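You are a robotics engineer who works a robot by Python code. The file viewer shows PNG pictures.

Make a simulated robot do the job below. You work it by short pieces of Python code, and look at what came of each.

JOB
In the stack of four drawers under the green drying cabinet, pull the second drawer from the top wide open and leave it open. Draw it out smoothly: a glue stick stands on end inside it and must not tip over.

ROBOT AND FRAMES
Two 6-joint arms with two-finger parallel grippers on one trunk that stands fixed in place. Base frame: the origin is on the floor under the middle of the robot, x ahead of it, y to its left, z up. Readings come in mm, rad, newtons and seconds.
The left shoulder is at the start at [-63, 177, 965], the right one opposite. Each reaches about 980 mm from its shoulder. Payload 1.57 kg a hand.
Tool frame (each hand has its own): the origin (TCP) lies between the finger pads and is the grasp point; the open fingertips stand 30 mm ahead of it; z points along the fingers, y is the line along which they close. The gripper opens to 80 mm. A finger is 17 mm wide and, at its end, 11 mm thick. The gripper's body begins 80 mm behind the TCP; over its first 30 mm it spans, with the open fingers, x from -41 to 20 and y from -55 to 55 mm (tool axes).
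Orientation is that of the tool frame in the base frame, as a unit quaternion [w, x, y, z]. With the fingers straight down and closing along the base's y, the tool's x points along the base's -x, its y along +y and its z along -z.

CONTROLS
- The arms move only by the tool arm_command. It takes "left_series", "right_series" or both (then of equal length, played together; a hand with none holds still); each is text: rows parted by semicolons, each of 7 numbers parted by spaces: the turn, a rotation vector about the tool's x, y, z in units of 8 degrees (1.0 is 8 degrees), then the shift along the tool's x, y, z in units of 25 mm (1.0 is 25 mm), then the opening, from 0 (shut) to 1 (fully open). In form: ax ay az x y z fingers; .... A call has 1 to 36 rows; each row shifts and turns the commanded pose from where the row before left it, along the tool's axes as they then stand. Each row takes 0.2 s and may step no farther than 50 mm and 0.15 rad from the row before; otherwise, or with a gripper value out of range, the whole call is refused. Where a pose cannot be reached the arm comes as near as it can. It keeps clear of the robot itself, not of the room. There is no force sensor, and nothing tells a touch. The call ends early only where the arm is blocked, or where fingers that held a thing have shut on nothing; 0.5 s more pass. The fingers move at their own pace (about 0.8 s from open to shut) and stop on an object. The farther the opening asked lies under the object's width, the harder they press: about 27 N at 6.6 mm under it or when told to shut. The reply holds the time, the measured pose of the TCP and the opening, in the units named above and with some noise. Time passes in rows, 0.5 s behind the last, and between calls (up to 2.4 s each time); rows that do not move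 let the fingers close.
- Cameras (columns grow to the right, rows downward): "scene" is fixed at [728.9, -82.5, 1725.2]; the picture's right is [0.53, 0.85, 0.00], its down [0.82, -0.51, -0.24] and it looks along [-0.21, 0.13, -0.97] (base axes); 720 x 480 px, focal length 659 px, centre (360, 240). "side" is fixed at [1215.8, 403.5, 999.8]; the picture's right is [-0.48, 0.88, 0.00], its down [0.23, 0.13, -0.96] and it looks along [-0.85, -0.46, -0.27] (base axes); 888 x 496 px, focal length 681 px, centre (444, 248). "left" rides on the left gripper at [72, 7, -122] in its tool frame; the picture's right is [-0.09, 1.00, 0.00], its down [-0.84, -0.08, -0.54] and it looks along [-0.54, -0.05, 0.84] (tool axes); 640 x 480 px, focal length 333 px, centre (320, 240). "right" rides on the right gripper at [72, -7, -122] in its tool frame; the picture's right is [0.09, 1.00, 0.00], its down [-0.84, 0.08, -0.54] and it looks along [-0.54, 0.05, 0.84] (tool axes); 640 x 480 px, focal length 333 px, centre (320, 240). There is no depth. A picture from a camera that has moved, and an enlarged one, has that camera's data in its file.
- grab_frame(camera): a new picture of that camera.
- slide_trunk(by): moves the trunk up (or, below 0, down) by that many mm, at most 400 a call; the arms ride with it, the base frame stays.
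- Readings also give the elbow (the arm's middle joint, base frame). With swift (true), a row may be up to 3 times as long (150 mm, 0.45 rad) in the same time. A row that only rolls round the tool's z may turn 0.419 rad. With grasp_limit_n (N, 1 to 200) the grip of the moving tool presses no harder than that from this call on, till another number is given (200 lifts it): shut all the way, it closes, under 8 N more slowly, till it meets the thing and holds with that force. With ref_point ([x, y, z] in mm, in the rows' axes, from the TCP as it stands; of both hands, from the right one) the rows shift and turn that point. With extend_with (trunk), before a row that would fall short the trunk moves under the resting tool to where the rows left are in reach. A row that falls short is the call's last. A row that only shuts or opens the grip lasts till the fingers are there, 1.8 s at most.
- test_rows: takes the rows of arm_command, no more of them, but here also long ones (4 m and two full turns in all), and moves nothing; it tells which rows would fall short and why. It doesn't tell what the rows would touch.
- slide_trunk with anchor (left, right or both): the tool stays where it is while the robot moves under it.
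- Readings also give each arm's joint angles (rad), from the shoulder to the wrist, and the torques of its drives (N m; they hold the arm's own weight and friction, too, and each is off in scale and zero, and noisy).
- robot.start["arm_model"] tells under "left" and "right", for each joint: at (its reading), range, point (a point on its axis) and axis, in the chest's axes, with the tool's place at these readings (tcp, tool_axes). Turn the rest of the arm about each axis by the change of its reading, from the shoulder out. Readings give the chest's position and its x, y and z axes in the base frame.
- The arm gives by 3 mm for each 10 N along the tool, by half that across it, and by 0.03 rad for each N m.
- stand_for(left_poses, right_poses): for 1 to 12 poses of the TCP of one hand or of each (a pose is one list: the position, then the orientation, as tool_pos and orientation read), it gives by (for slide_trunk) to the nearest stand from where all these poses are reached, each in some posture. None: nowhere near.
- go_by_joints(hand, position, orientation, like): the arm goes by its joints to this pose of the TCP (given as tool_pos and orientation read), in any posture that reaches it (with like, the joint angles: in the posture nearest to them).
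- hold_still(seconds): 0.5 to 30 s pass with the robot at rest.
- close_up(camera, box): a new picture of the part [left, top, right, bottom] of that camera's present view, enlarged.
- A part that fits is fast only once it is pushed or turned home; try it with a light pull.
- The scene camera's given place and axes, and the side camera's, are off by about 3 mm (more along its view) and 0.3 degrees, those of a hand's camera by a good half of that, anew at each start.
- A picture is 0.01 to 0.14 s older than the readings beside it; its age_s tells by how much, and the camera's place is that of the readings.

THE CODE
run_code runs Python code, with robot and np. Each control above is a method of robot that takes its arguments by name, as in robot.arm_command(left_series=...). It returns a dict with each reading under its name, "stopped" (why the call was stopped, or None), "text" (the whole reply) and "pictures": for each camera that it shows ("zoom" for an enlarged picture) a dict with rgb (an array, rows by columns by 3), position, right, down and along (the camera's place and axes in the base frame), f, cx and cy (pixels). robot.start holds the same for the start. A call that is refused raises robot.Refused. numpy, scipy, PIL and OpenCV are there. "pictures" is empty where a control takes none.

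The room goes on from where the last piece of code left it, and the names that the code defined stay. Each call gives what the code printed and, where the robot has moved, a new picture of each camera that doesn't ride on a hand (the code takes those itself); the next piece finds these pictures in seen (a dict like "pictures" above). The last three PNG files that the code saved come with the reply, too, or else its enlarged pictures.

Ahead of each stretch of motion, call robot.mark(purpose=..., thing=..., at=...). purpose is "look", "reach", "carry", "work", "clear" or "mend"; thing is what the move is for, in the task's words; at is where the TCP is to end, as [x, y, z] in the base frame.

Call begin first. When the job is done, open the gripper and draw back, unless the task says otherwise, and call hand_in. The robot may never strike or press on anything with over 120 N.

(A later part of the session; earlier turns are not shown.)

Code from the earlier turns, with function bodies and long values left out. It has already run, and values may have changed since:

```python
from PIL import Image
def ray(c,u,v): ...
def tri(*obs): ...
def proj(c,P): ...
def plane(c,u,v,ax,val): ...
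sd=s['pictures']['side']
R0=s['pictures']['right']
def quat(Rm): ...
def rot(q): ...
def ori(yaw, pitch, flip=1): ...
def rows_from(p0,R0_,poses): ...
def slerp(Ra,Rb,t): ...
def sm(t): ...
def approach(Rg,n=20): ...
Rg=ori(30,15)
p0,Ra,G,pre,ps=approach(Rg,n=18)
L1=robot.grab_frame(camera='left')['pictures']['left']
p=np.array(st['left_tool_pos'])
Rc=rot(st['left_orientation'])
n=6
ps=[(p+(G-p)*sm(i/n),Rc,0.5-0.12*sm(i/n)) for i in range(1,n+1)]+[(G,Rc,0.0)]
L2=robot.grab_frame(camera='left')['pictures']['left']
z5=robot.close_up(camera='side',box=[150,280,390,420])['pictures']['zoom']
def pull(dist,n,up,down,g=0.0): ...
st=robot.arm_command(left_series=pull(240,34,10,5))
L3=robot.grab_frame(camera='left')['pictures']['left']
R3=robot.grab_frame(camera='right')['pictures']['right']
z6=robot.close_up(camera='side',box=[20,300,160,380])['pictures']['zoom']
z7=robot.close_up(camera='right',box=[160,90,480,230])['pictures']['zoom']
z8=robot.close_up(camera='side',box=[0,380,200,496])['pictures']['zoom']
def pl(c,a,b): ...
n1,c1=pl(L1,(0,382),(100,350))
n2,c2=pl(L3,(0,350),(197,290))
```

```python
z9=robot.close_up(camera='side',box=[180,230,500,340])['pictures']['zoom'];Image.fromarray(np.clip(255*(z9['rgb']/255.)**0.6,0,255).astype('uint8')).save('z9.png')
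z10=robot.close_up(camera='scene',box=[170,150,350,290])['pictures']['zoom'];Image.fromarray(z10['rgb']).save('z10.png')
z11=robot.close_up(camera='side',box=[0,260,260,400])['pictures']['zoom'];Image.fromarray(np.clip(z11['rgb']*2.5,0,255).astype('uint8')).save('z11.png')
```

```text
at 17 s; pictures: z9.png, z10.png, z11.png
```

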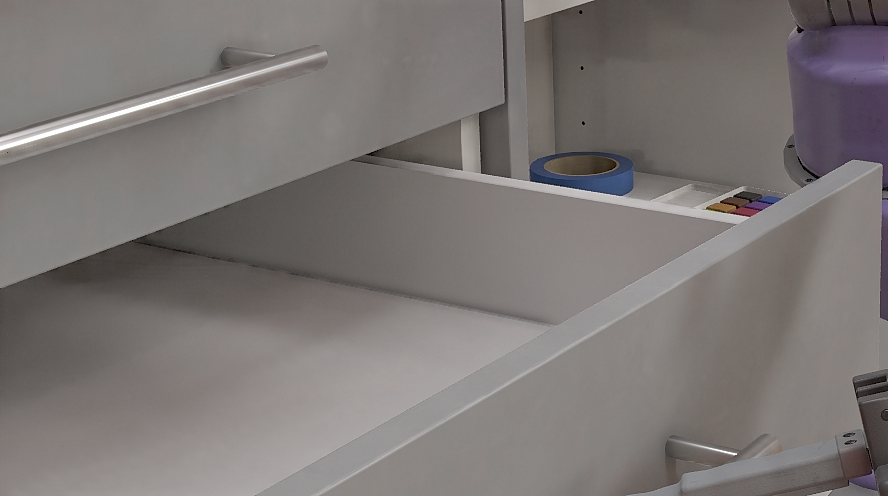

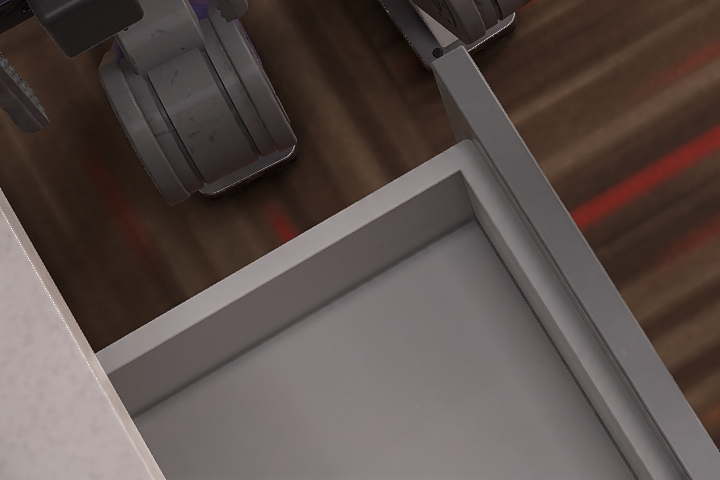

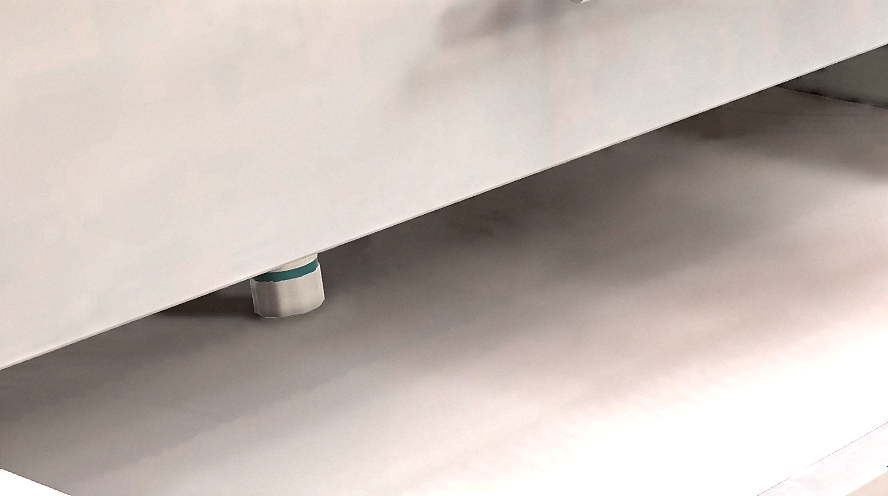

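```python
n1,c1=pl(z9,(140,243),(550,324));n2,c2=pl(z10,(133,420),(475,220))
for y in (-300,-100,0): print('floor edge',np.linalg.solve(np.array([n1,n2,[0,1,0]]),[c1,c2,y]))
zf=np.linalg.solve(np.array([n1,n2,[0,1,0]]),[c1,c2,-150])[2]
n1,c1=pl(z9,(355,159),(735,224));n2,c2=pl(z10,(108,375),(460,171))
for y in (-300,-100,0): print('top edge',np.linalg.solve(np.array([n1,n2,[0,1,0]]),[c1,c2,y]))
print('visible floor to',plane(z9,135,241,2,zf),'stick',plane(z6,412,296,2,zf),'dia',np.linalg.norm(plane(z6,350,296,2,zf)-plane(z6,476,290,2,zf)))
```

```text
floor edge [ 392.82004295 -300.          621.1347069 ]
floor edge [ 393.50414114 -100.          622.89840855]
floor edge [393.84619023   0.         623.78025937]
top edge [ 391.66899894 -300.          699.53042489]
top edge [ 391.83409338 -100.          698.88351495]
top edge [391.91664061   0.         698.56005998]
visible floor to [ 397.1 -477.1  622.5] stick [ 697.6 -437.6  622.5] dia 26.284025566872426
at 17 s; pictures: none, as the robot has not moved
```

```python
def report(tag):
    global Lc,zc
    print(st['stopped'],st['time_s'],st['left_tool_pos'],st['left_orientation'],st['left_gripper_width'],st['left_joint torques'])
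    Lc=robot.grab_frame(camera='left')['pictures']['left']
    Image.fromarray(np.hstack([L2['rgb'][140:380,220:420],Lc['rgb'][140:380,220:420]])).resize((1000,600)).save(f'l{tag}.png')
    zc=robot.close_up(camera='side',box=[0,250,400,470])['pictures']['zoom'];Image.fromarray(np.clip(255*(zc['rgb']/255.)**0.6,0,255).astype('uint8')).save(f'z{tag}.png')
robot.mark(purpose='work',thing='second drawer from the top',at=[646,168,661])
st=robot.arm_command(left_series=pull(100,20,5,8));tot=340
report('a');print('lag',-171.7+tot-st['left_tool_pos'][1])
```

```text
peak mm/s 37.03703703703703
None 20.9 [646.5, 166.1, 660.1] [0.203, -0.156, 0.767, -0.588] 11.3 [6.09, -27.5, 1.0, -8.17, 2.39, -0.09, 0.04]
lag 2.200000000000017
at 21 s; pictures: scene, side, la.png, za.png
```

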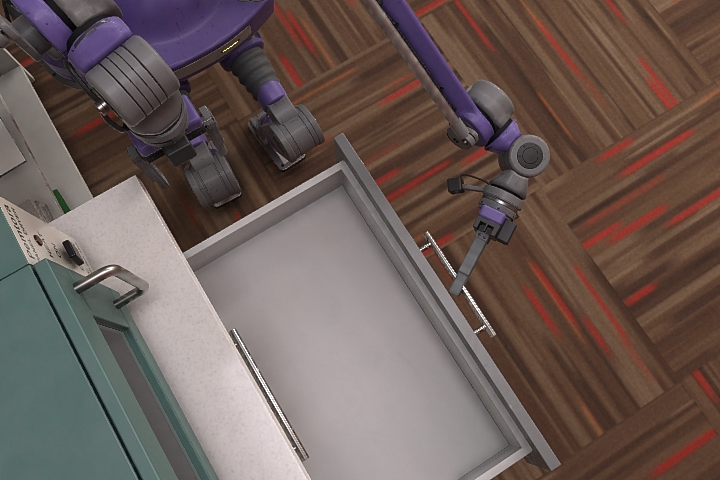

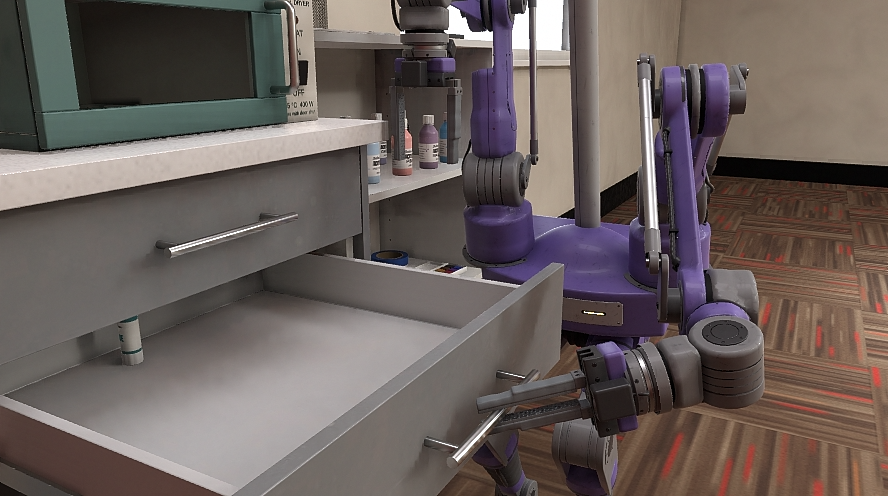

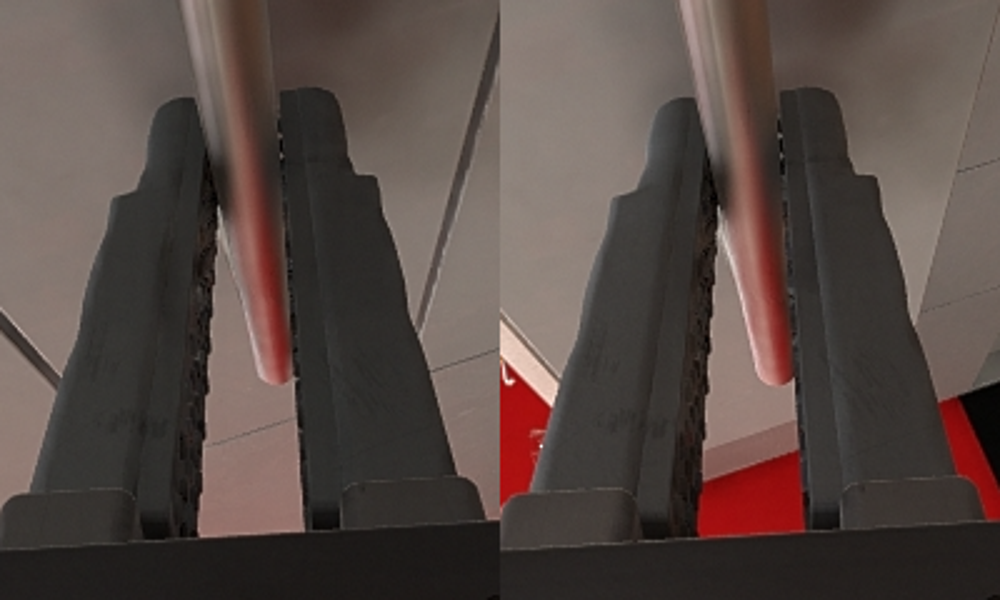

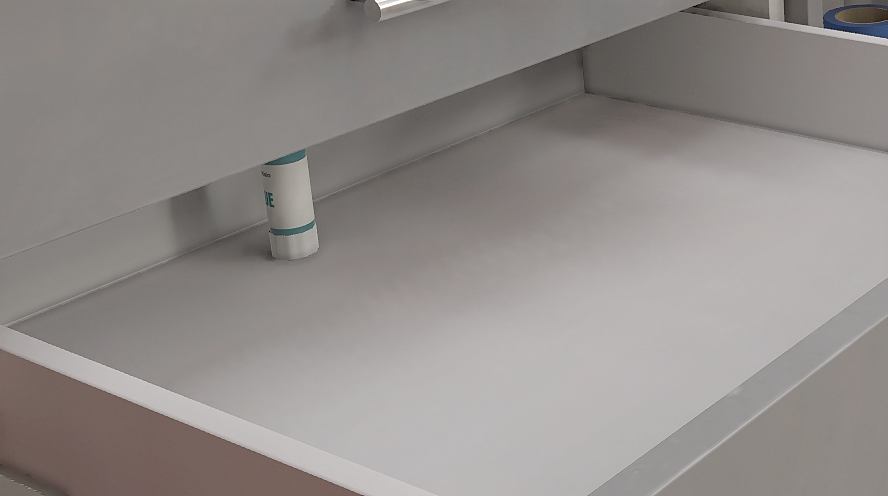

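```python
print('back corner',plane(zc,585,93,2,zf),'stick',plane(zc,295,252,2,zf))
robot.mark(purpose='work',thing='second drawer from the top',at=[646,236,661])
for d in (20,25,25):
    st=robot.arm_command(left_series=pull(d,6,2,3));tot+=d
    lag=-171.7+tot-st['left_tool_pos'][1]
    print(tot,round(lag,1),st['left_tool_pos'],st['left_joint torques'],st['stopped'])
    if st['stopped'] or lag>4 or st['left_joint torques'][0]>11: break
report('b')
```

```text
back corner [ 398.9 -394.   622.5] stick [ 696.1 -341.4  622.5]
peak mm/s 28.571428571428566
360 3.2 [645.5, 185.1, 661.4] [6.21, -27.24, 0.95, -7.0, 1.7, 0.07, 0.01] None
peak mm/s 35.71428571428571
385 3.5 [646.4, 209.8, 661.8] [7.03, -26.58, 1.03, -7.64, 1.68, 0.21, 0.08] None
peak mm/s 35.71428571428571
410 3.9 [646.4, 234.4, 661.9] [8.51, -29.24, 0.99, -9.76, 3.05, -0.24, 0.0] None
None 25.0 [646.4, 234.4, 661.9] [0.203, -0.157, 0.767, -0.588] 11.3 [8.51, -29.24, 0.99, -9.76, 3.05, -0.24, 0.0]
at 25 s; pictures: scene, side, lb.png, zb.png
```

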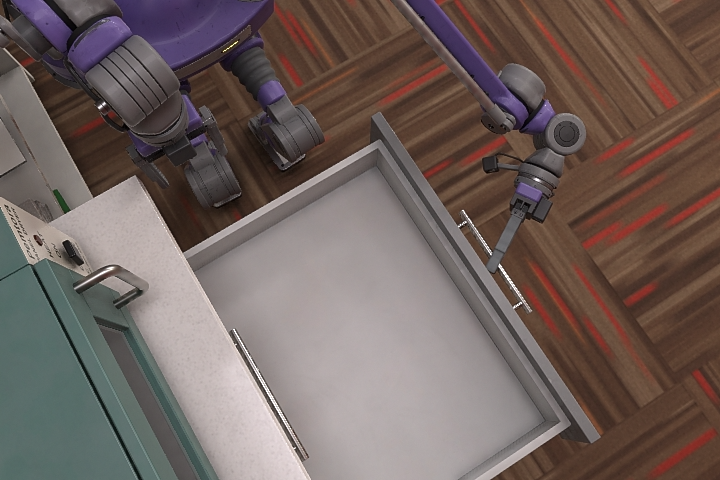

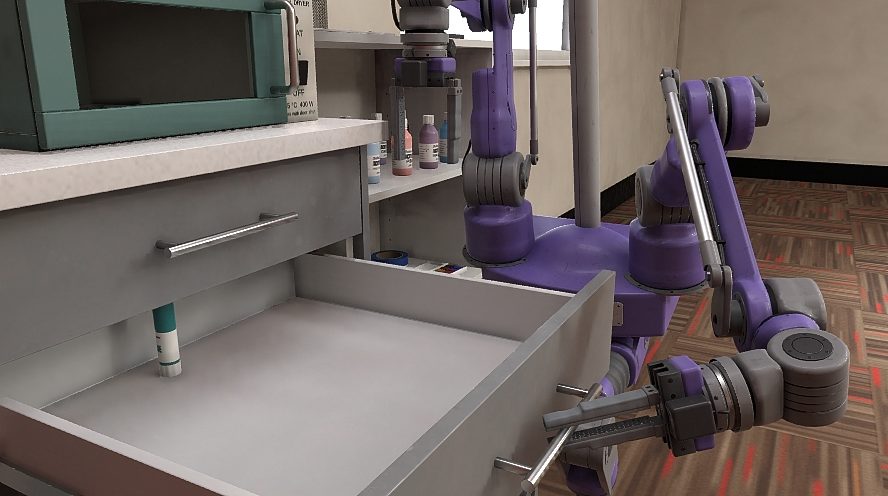

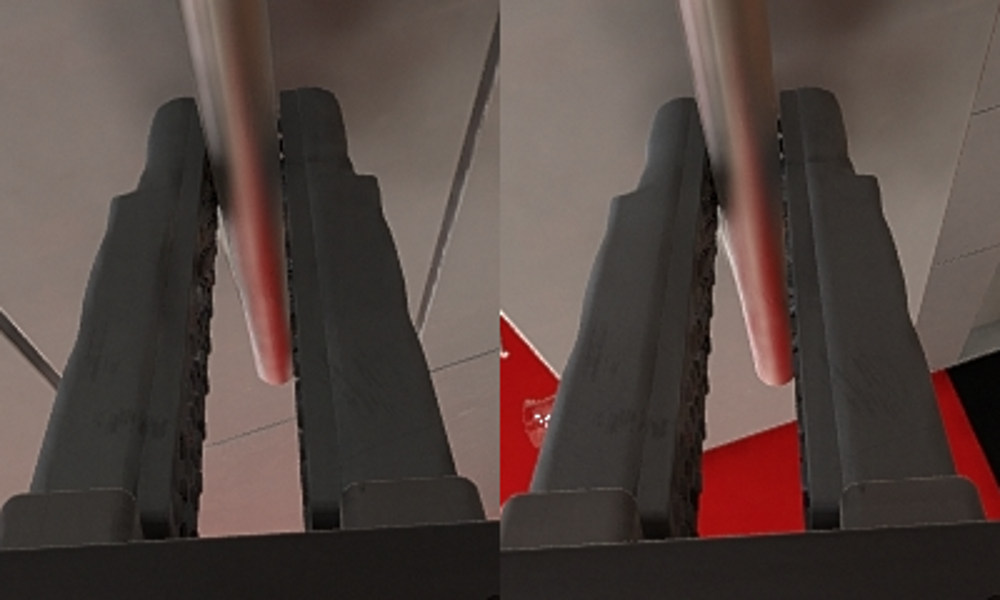

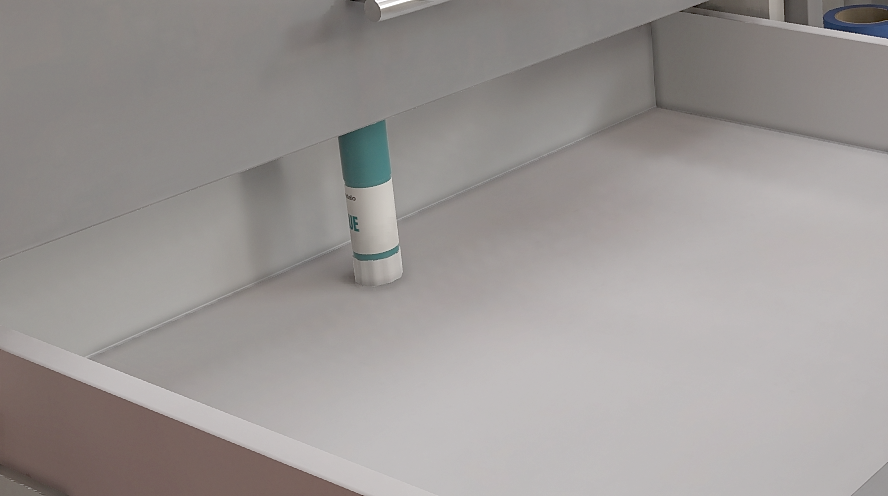

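```python
robot.mark(purpose='work',thing='second drawer from the top',at=[646,248,661])
y0=st['left_tool_pos'][1]
st=robot.arm_command(left_series=pull(14,6,2,3));tot+=14
print('moved',st['left_tool_pos'][1]-y0)
report('c')
```

```text
peak mm/s 20.0
moved 16.099999999999994
None 26.4 [646.3, 250.5, 660.9] [0.203, -0.157, 0.767, -0.588] 11.3 [6.73, -26.94, 0.97, -8.16, 2.17, -0.34, 0.04]
at 26 s; pictures: scene, side, lc.png, zc.png
```

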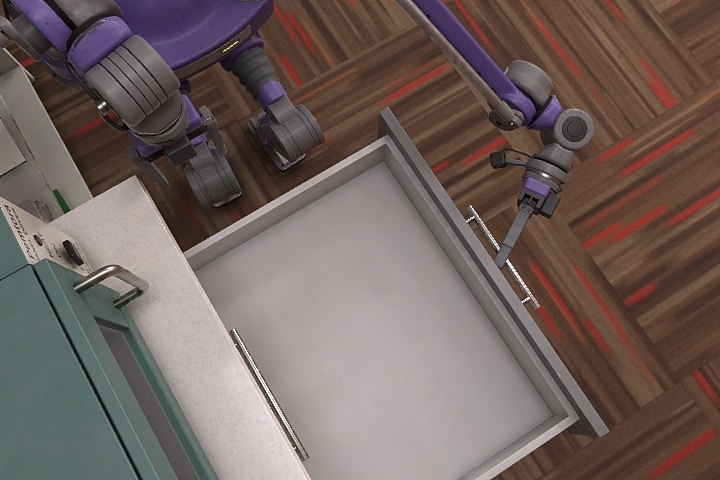

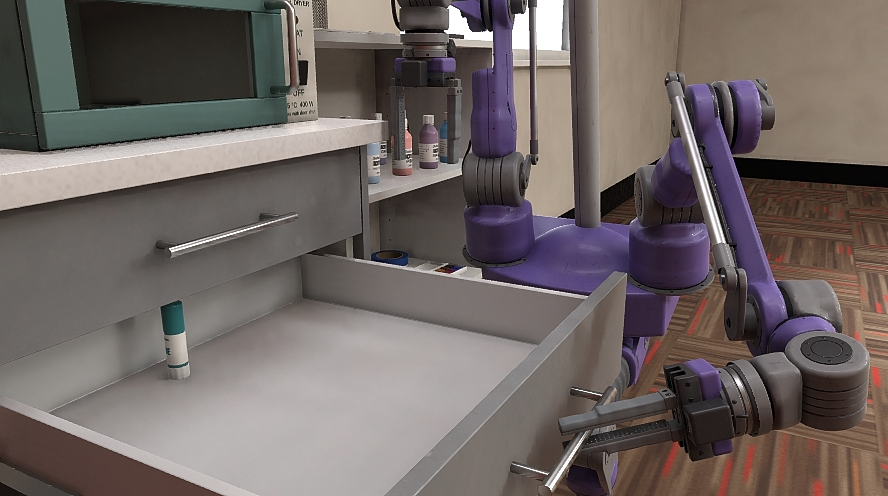

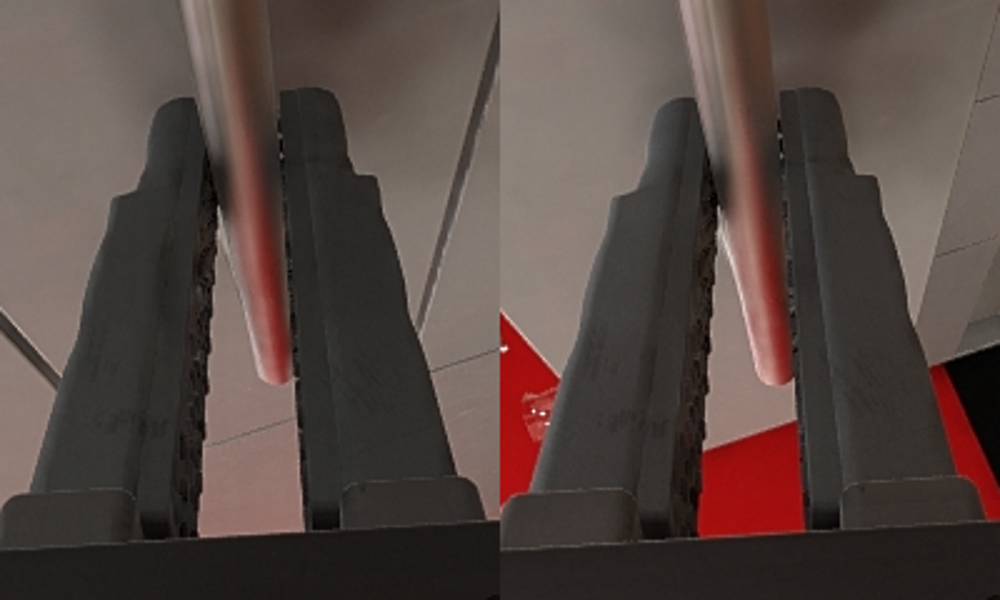

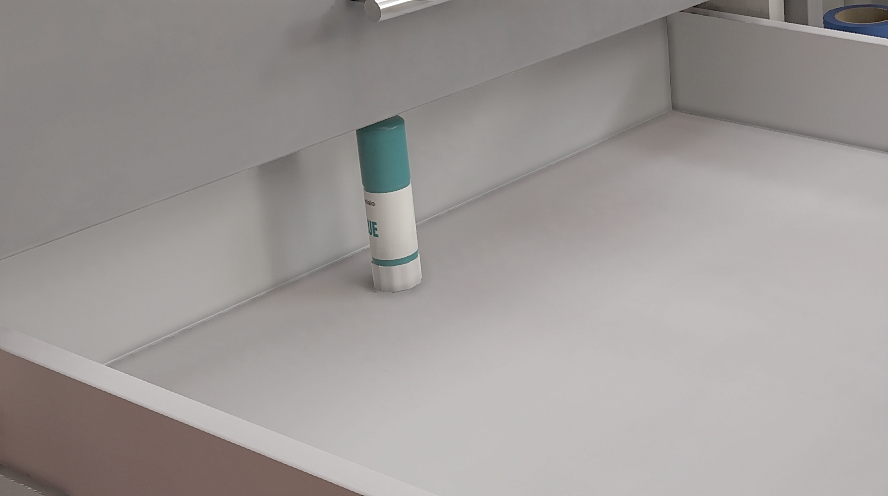

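```python
robot.mark(purpose='work',thing='second drawer from the top',at=[646,294,661])
for d in (22,22):
    st=robot.arm_command(left_series=pull(d,7,2,3));tot+=d
    lag=-171.7+tot-st['left_tool_pos'][1]
    print(tot,round(lag,1),st['left_tool_pos'],st['left_joint torques'],st['stopped'])
    if st['stopped'] or lag>5 or st['left_joint torques'][0]>11: break
report('d')
```

```text
peak mm/s 24.44444444444444
446 2.4 [646.9, 271.9, 661.3] [6.41, -27.95, 0.97, -9.28, 2.48, -0.42, 0.07] None
peak mm/s 24.44444444444444
468 3.2 [646.5, 293.1, 662.5] [7.7, -26.74, 0.93, -7.94, 1.6, -0.86, 0.02] None
None 29.9 [646.5, 293.1, 662.5] [0.203, -0.154, 0.767, -0.589] 11.3 [7.7, -26.74, 0.93, -7.94, 1.6, -0.86, 0.02]
at 30 s; pictures: scene, side, ld.png, zd.png
```

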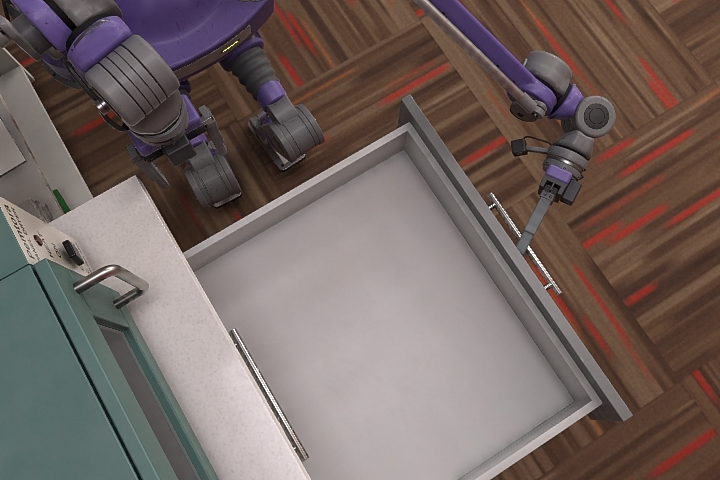

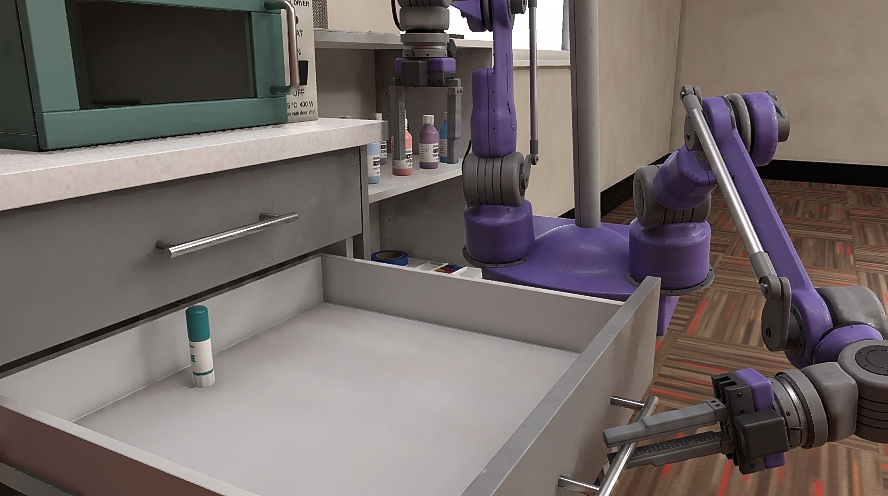

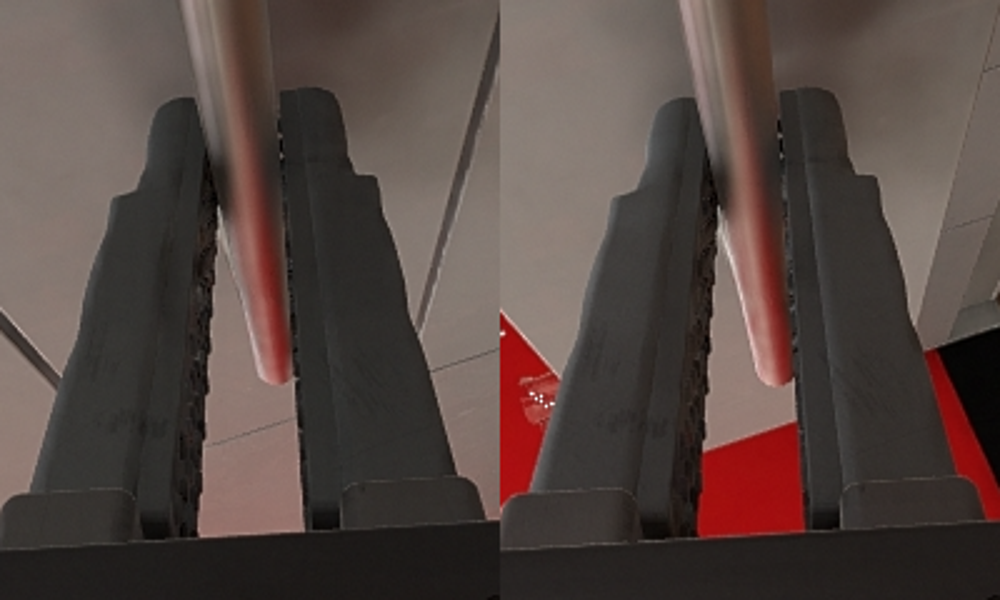

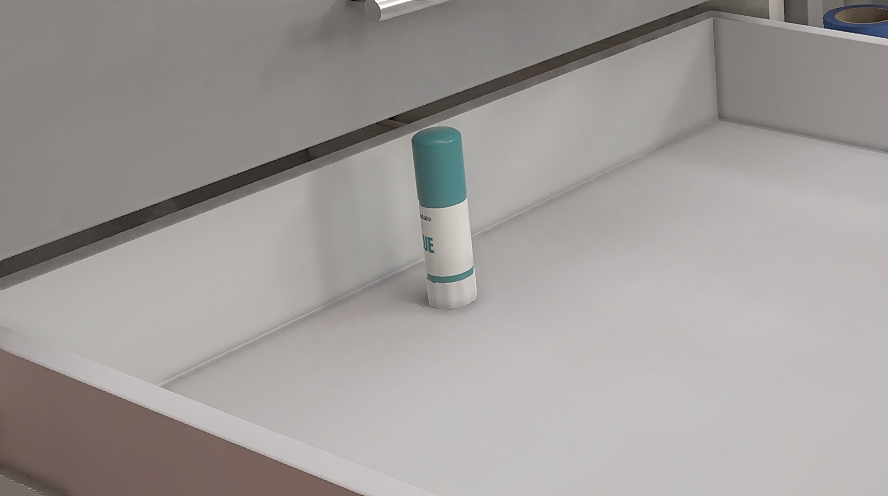

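```python
print('back corner',plane(zc,718,120,2,zf))
robot.mark(purpose='work',thing='second drawer from the top',at=[646,309,661])
st=robot.arm_command(left_series=pull(15,6,2,3));tot+=15
print('lag',-171.7+tot-st['left_tool_pos'][1])
report('e')
```

```text
back corner [ 398.  -266.4  622.5]
peak mm/s 21.428571428571427
lag 7.5
None 31.2 [646.5, 303.8, 662.9] [0.203, -0.154, 0.767, -0.589] 11.3 [19.64, -27.83, 1.02, -8.77, 1.98, -1.56, 0.0]
at 31 s; pictures: scene, side, le.png, ze.png
```

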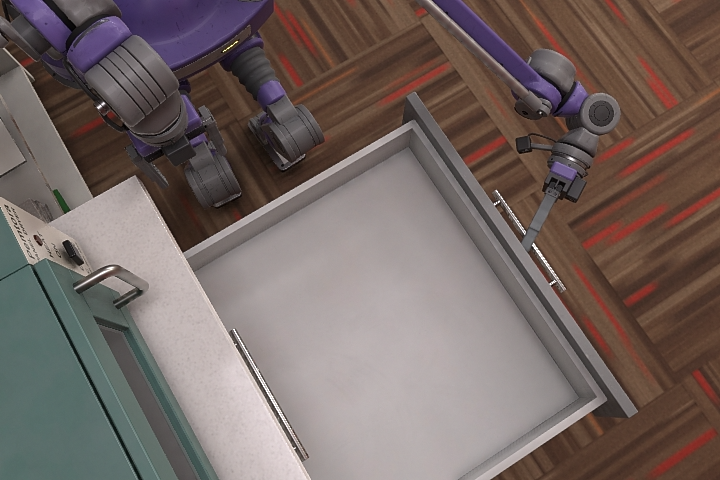

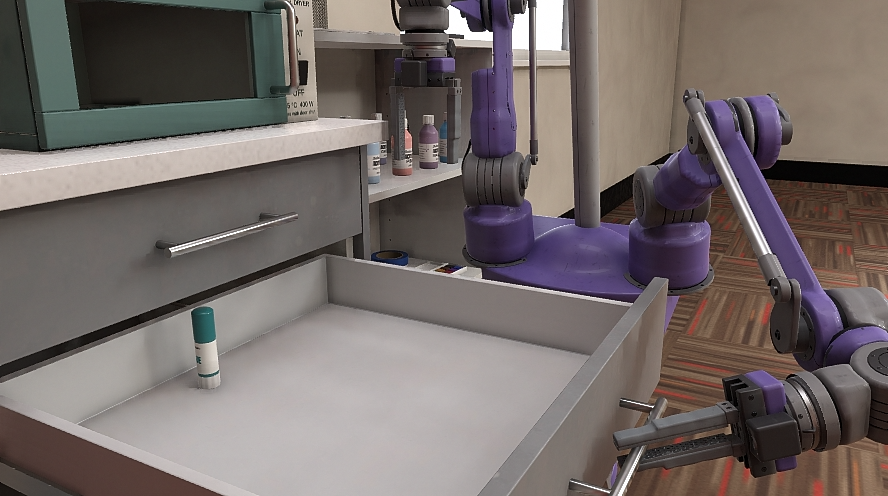

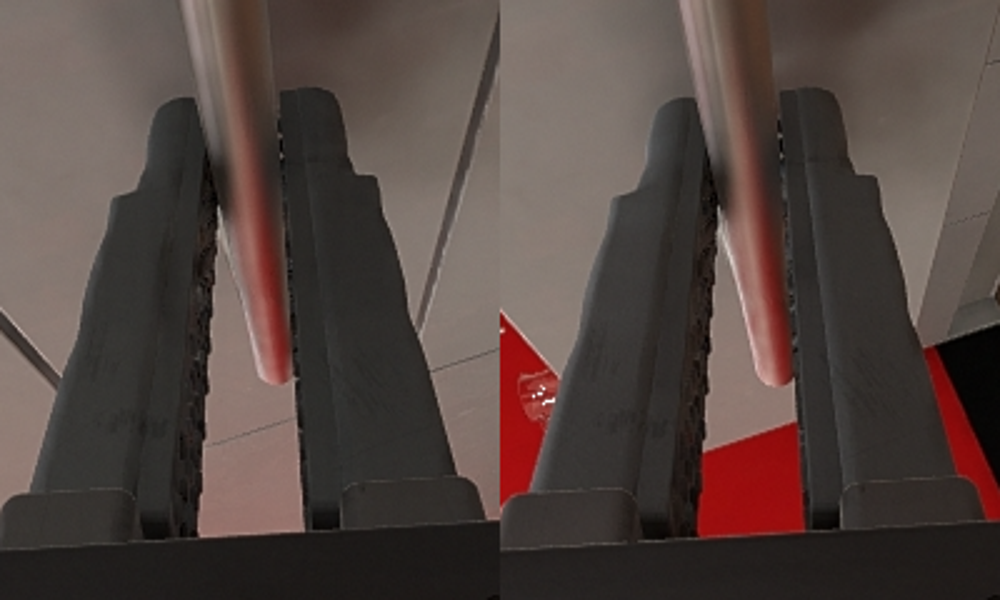

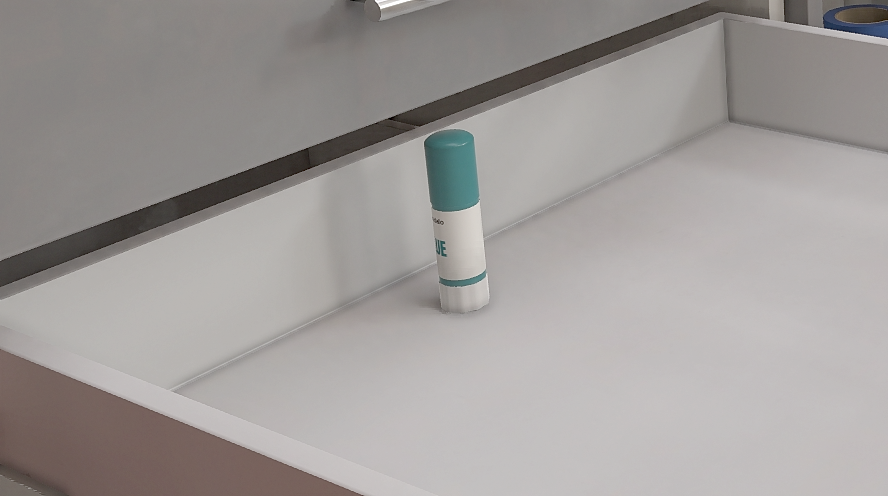

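```python
p=np.array(st['left_tool_pos']);q=p+[0,-4,0]
n=7
ps=[(p+[0,-2,0],Rg,0),(q,Rg,0),(q,Rg,0.42)]+[(q-95*sm(i/n)*Rg[:,2],Rg,0.42+0.58*sm((i-2)/(n-2))) for i in range(1,n+1)]
rows=rows_from(p,Rg,ps)
t=robot.test_rows(left_series=rows)['text'];print(t)
if 'every row is in reach' in t:
    robot.mark(purpose='clear',thing='handle of the second drawer from the top',at=(p-95*Rg[:,2]).round(1).tolist())
    st=robot.arm_command(left_series=rows)
    report('f')
    print('back corner',plane(zc,729,122,2,zf))
```

```text
every row is in reach
None 33.9 [598.4, 386.9, 684.5] [0.206, -0.16, 0.766, -0.587] 80.0 [5.09, -25.3, 1.01, -6.42, 0.67, 0.28, 0.03]
back corner [ 397.6 -256.7  622.5]
at 34 s; pictures: scene, side, lf.png, zf.png
```

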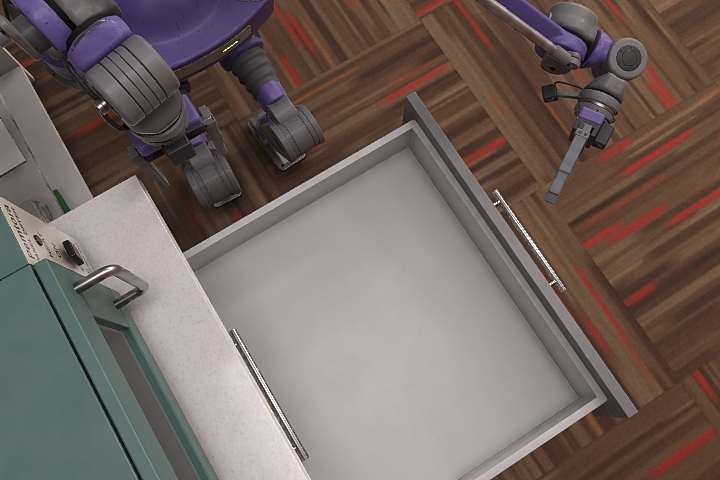

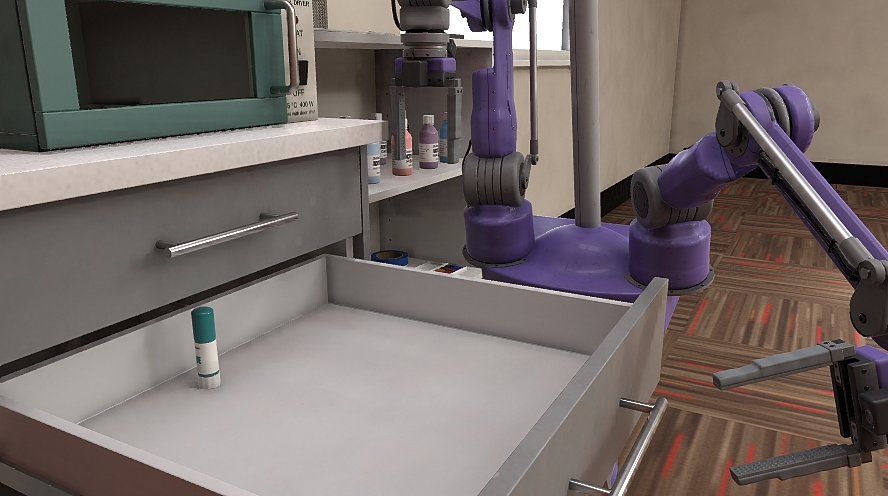

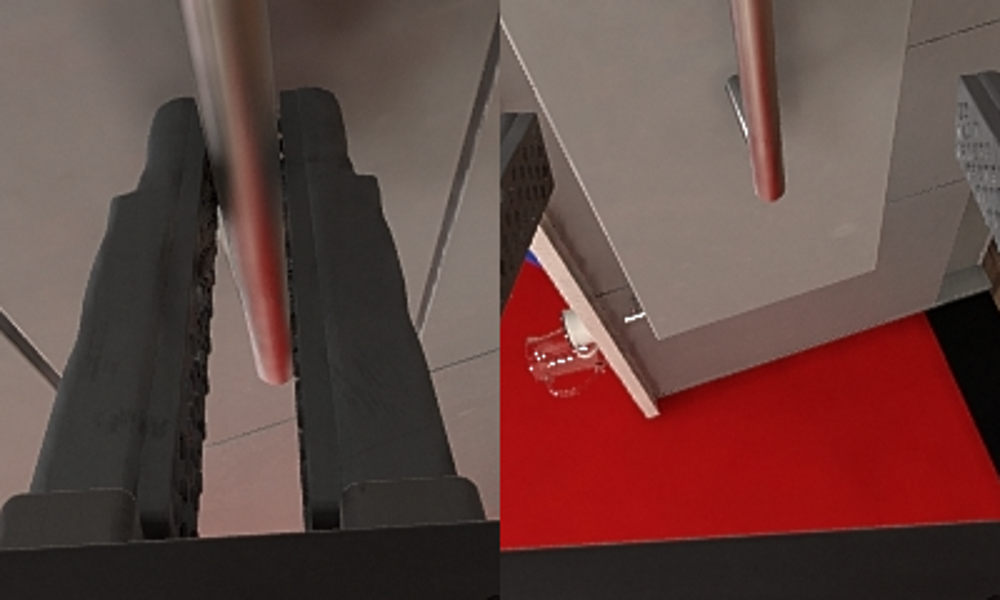

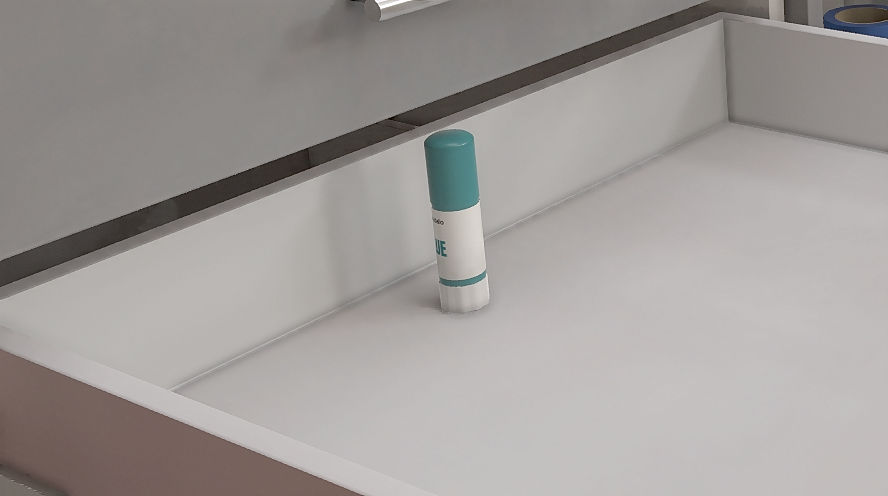

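Request:
hand_in()

```text
Handed in.
```

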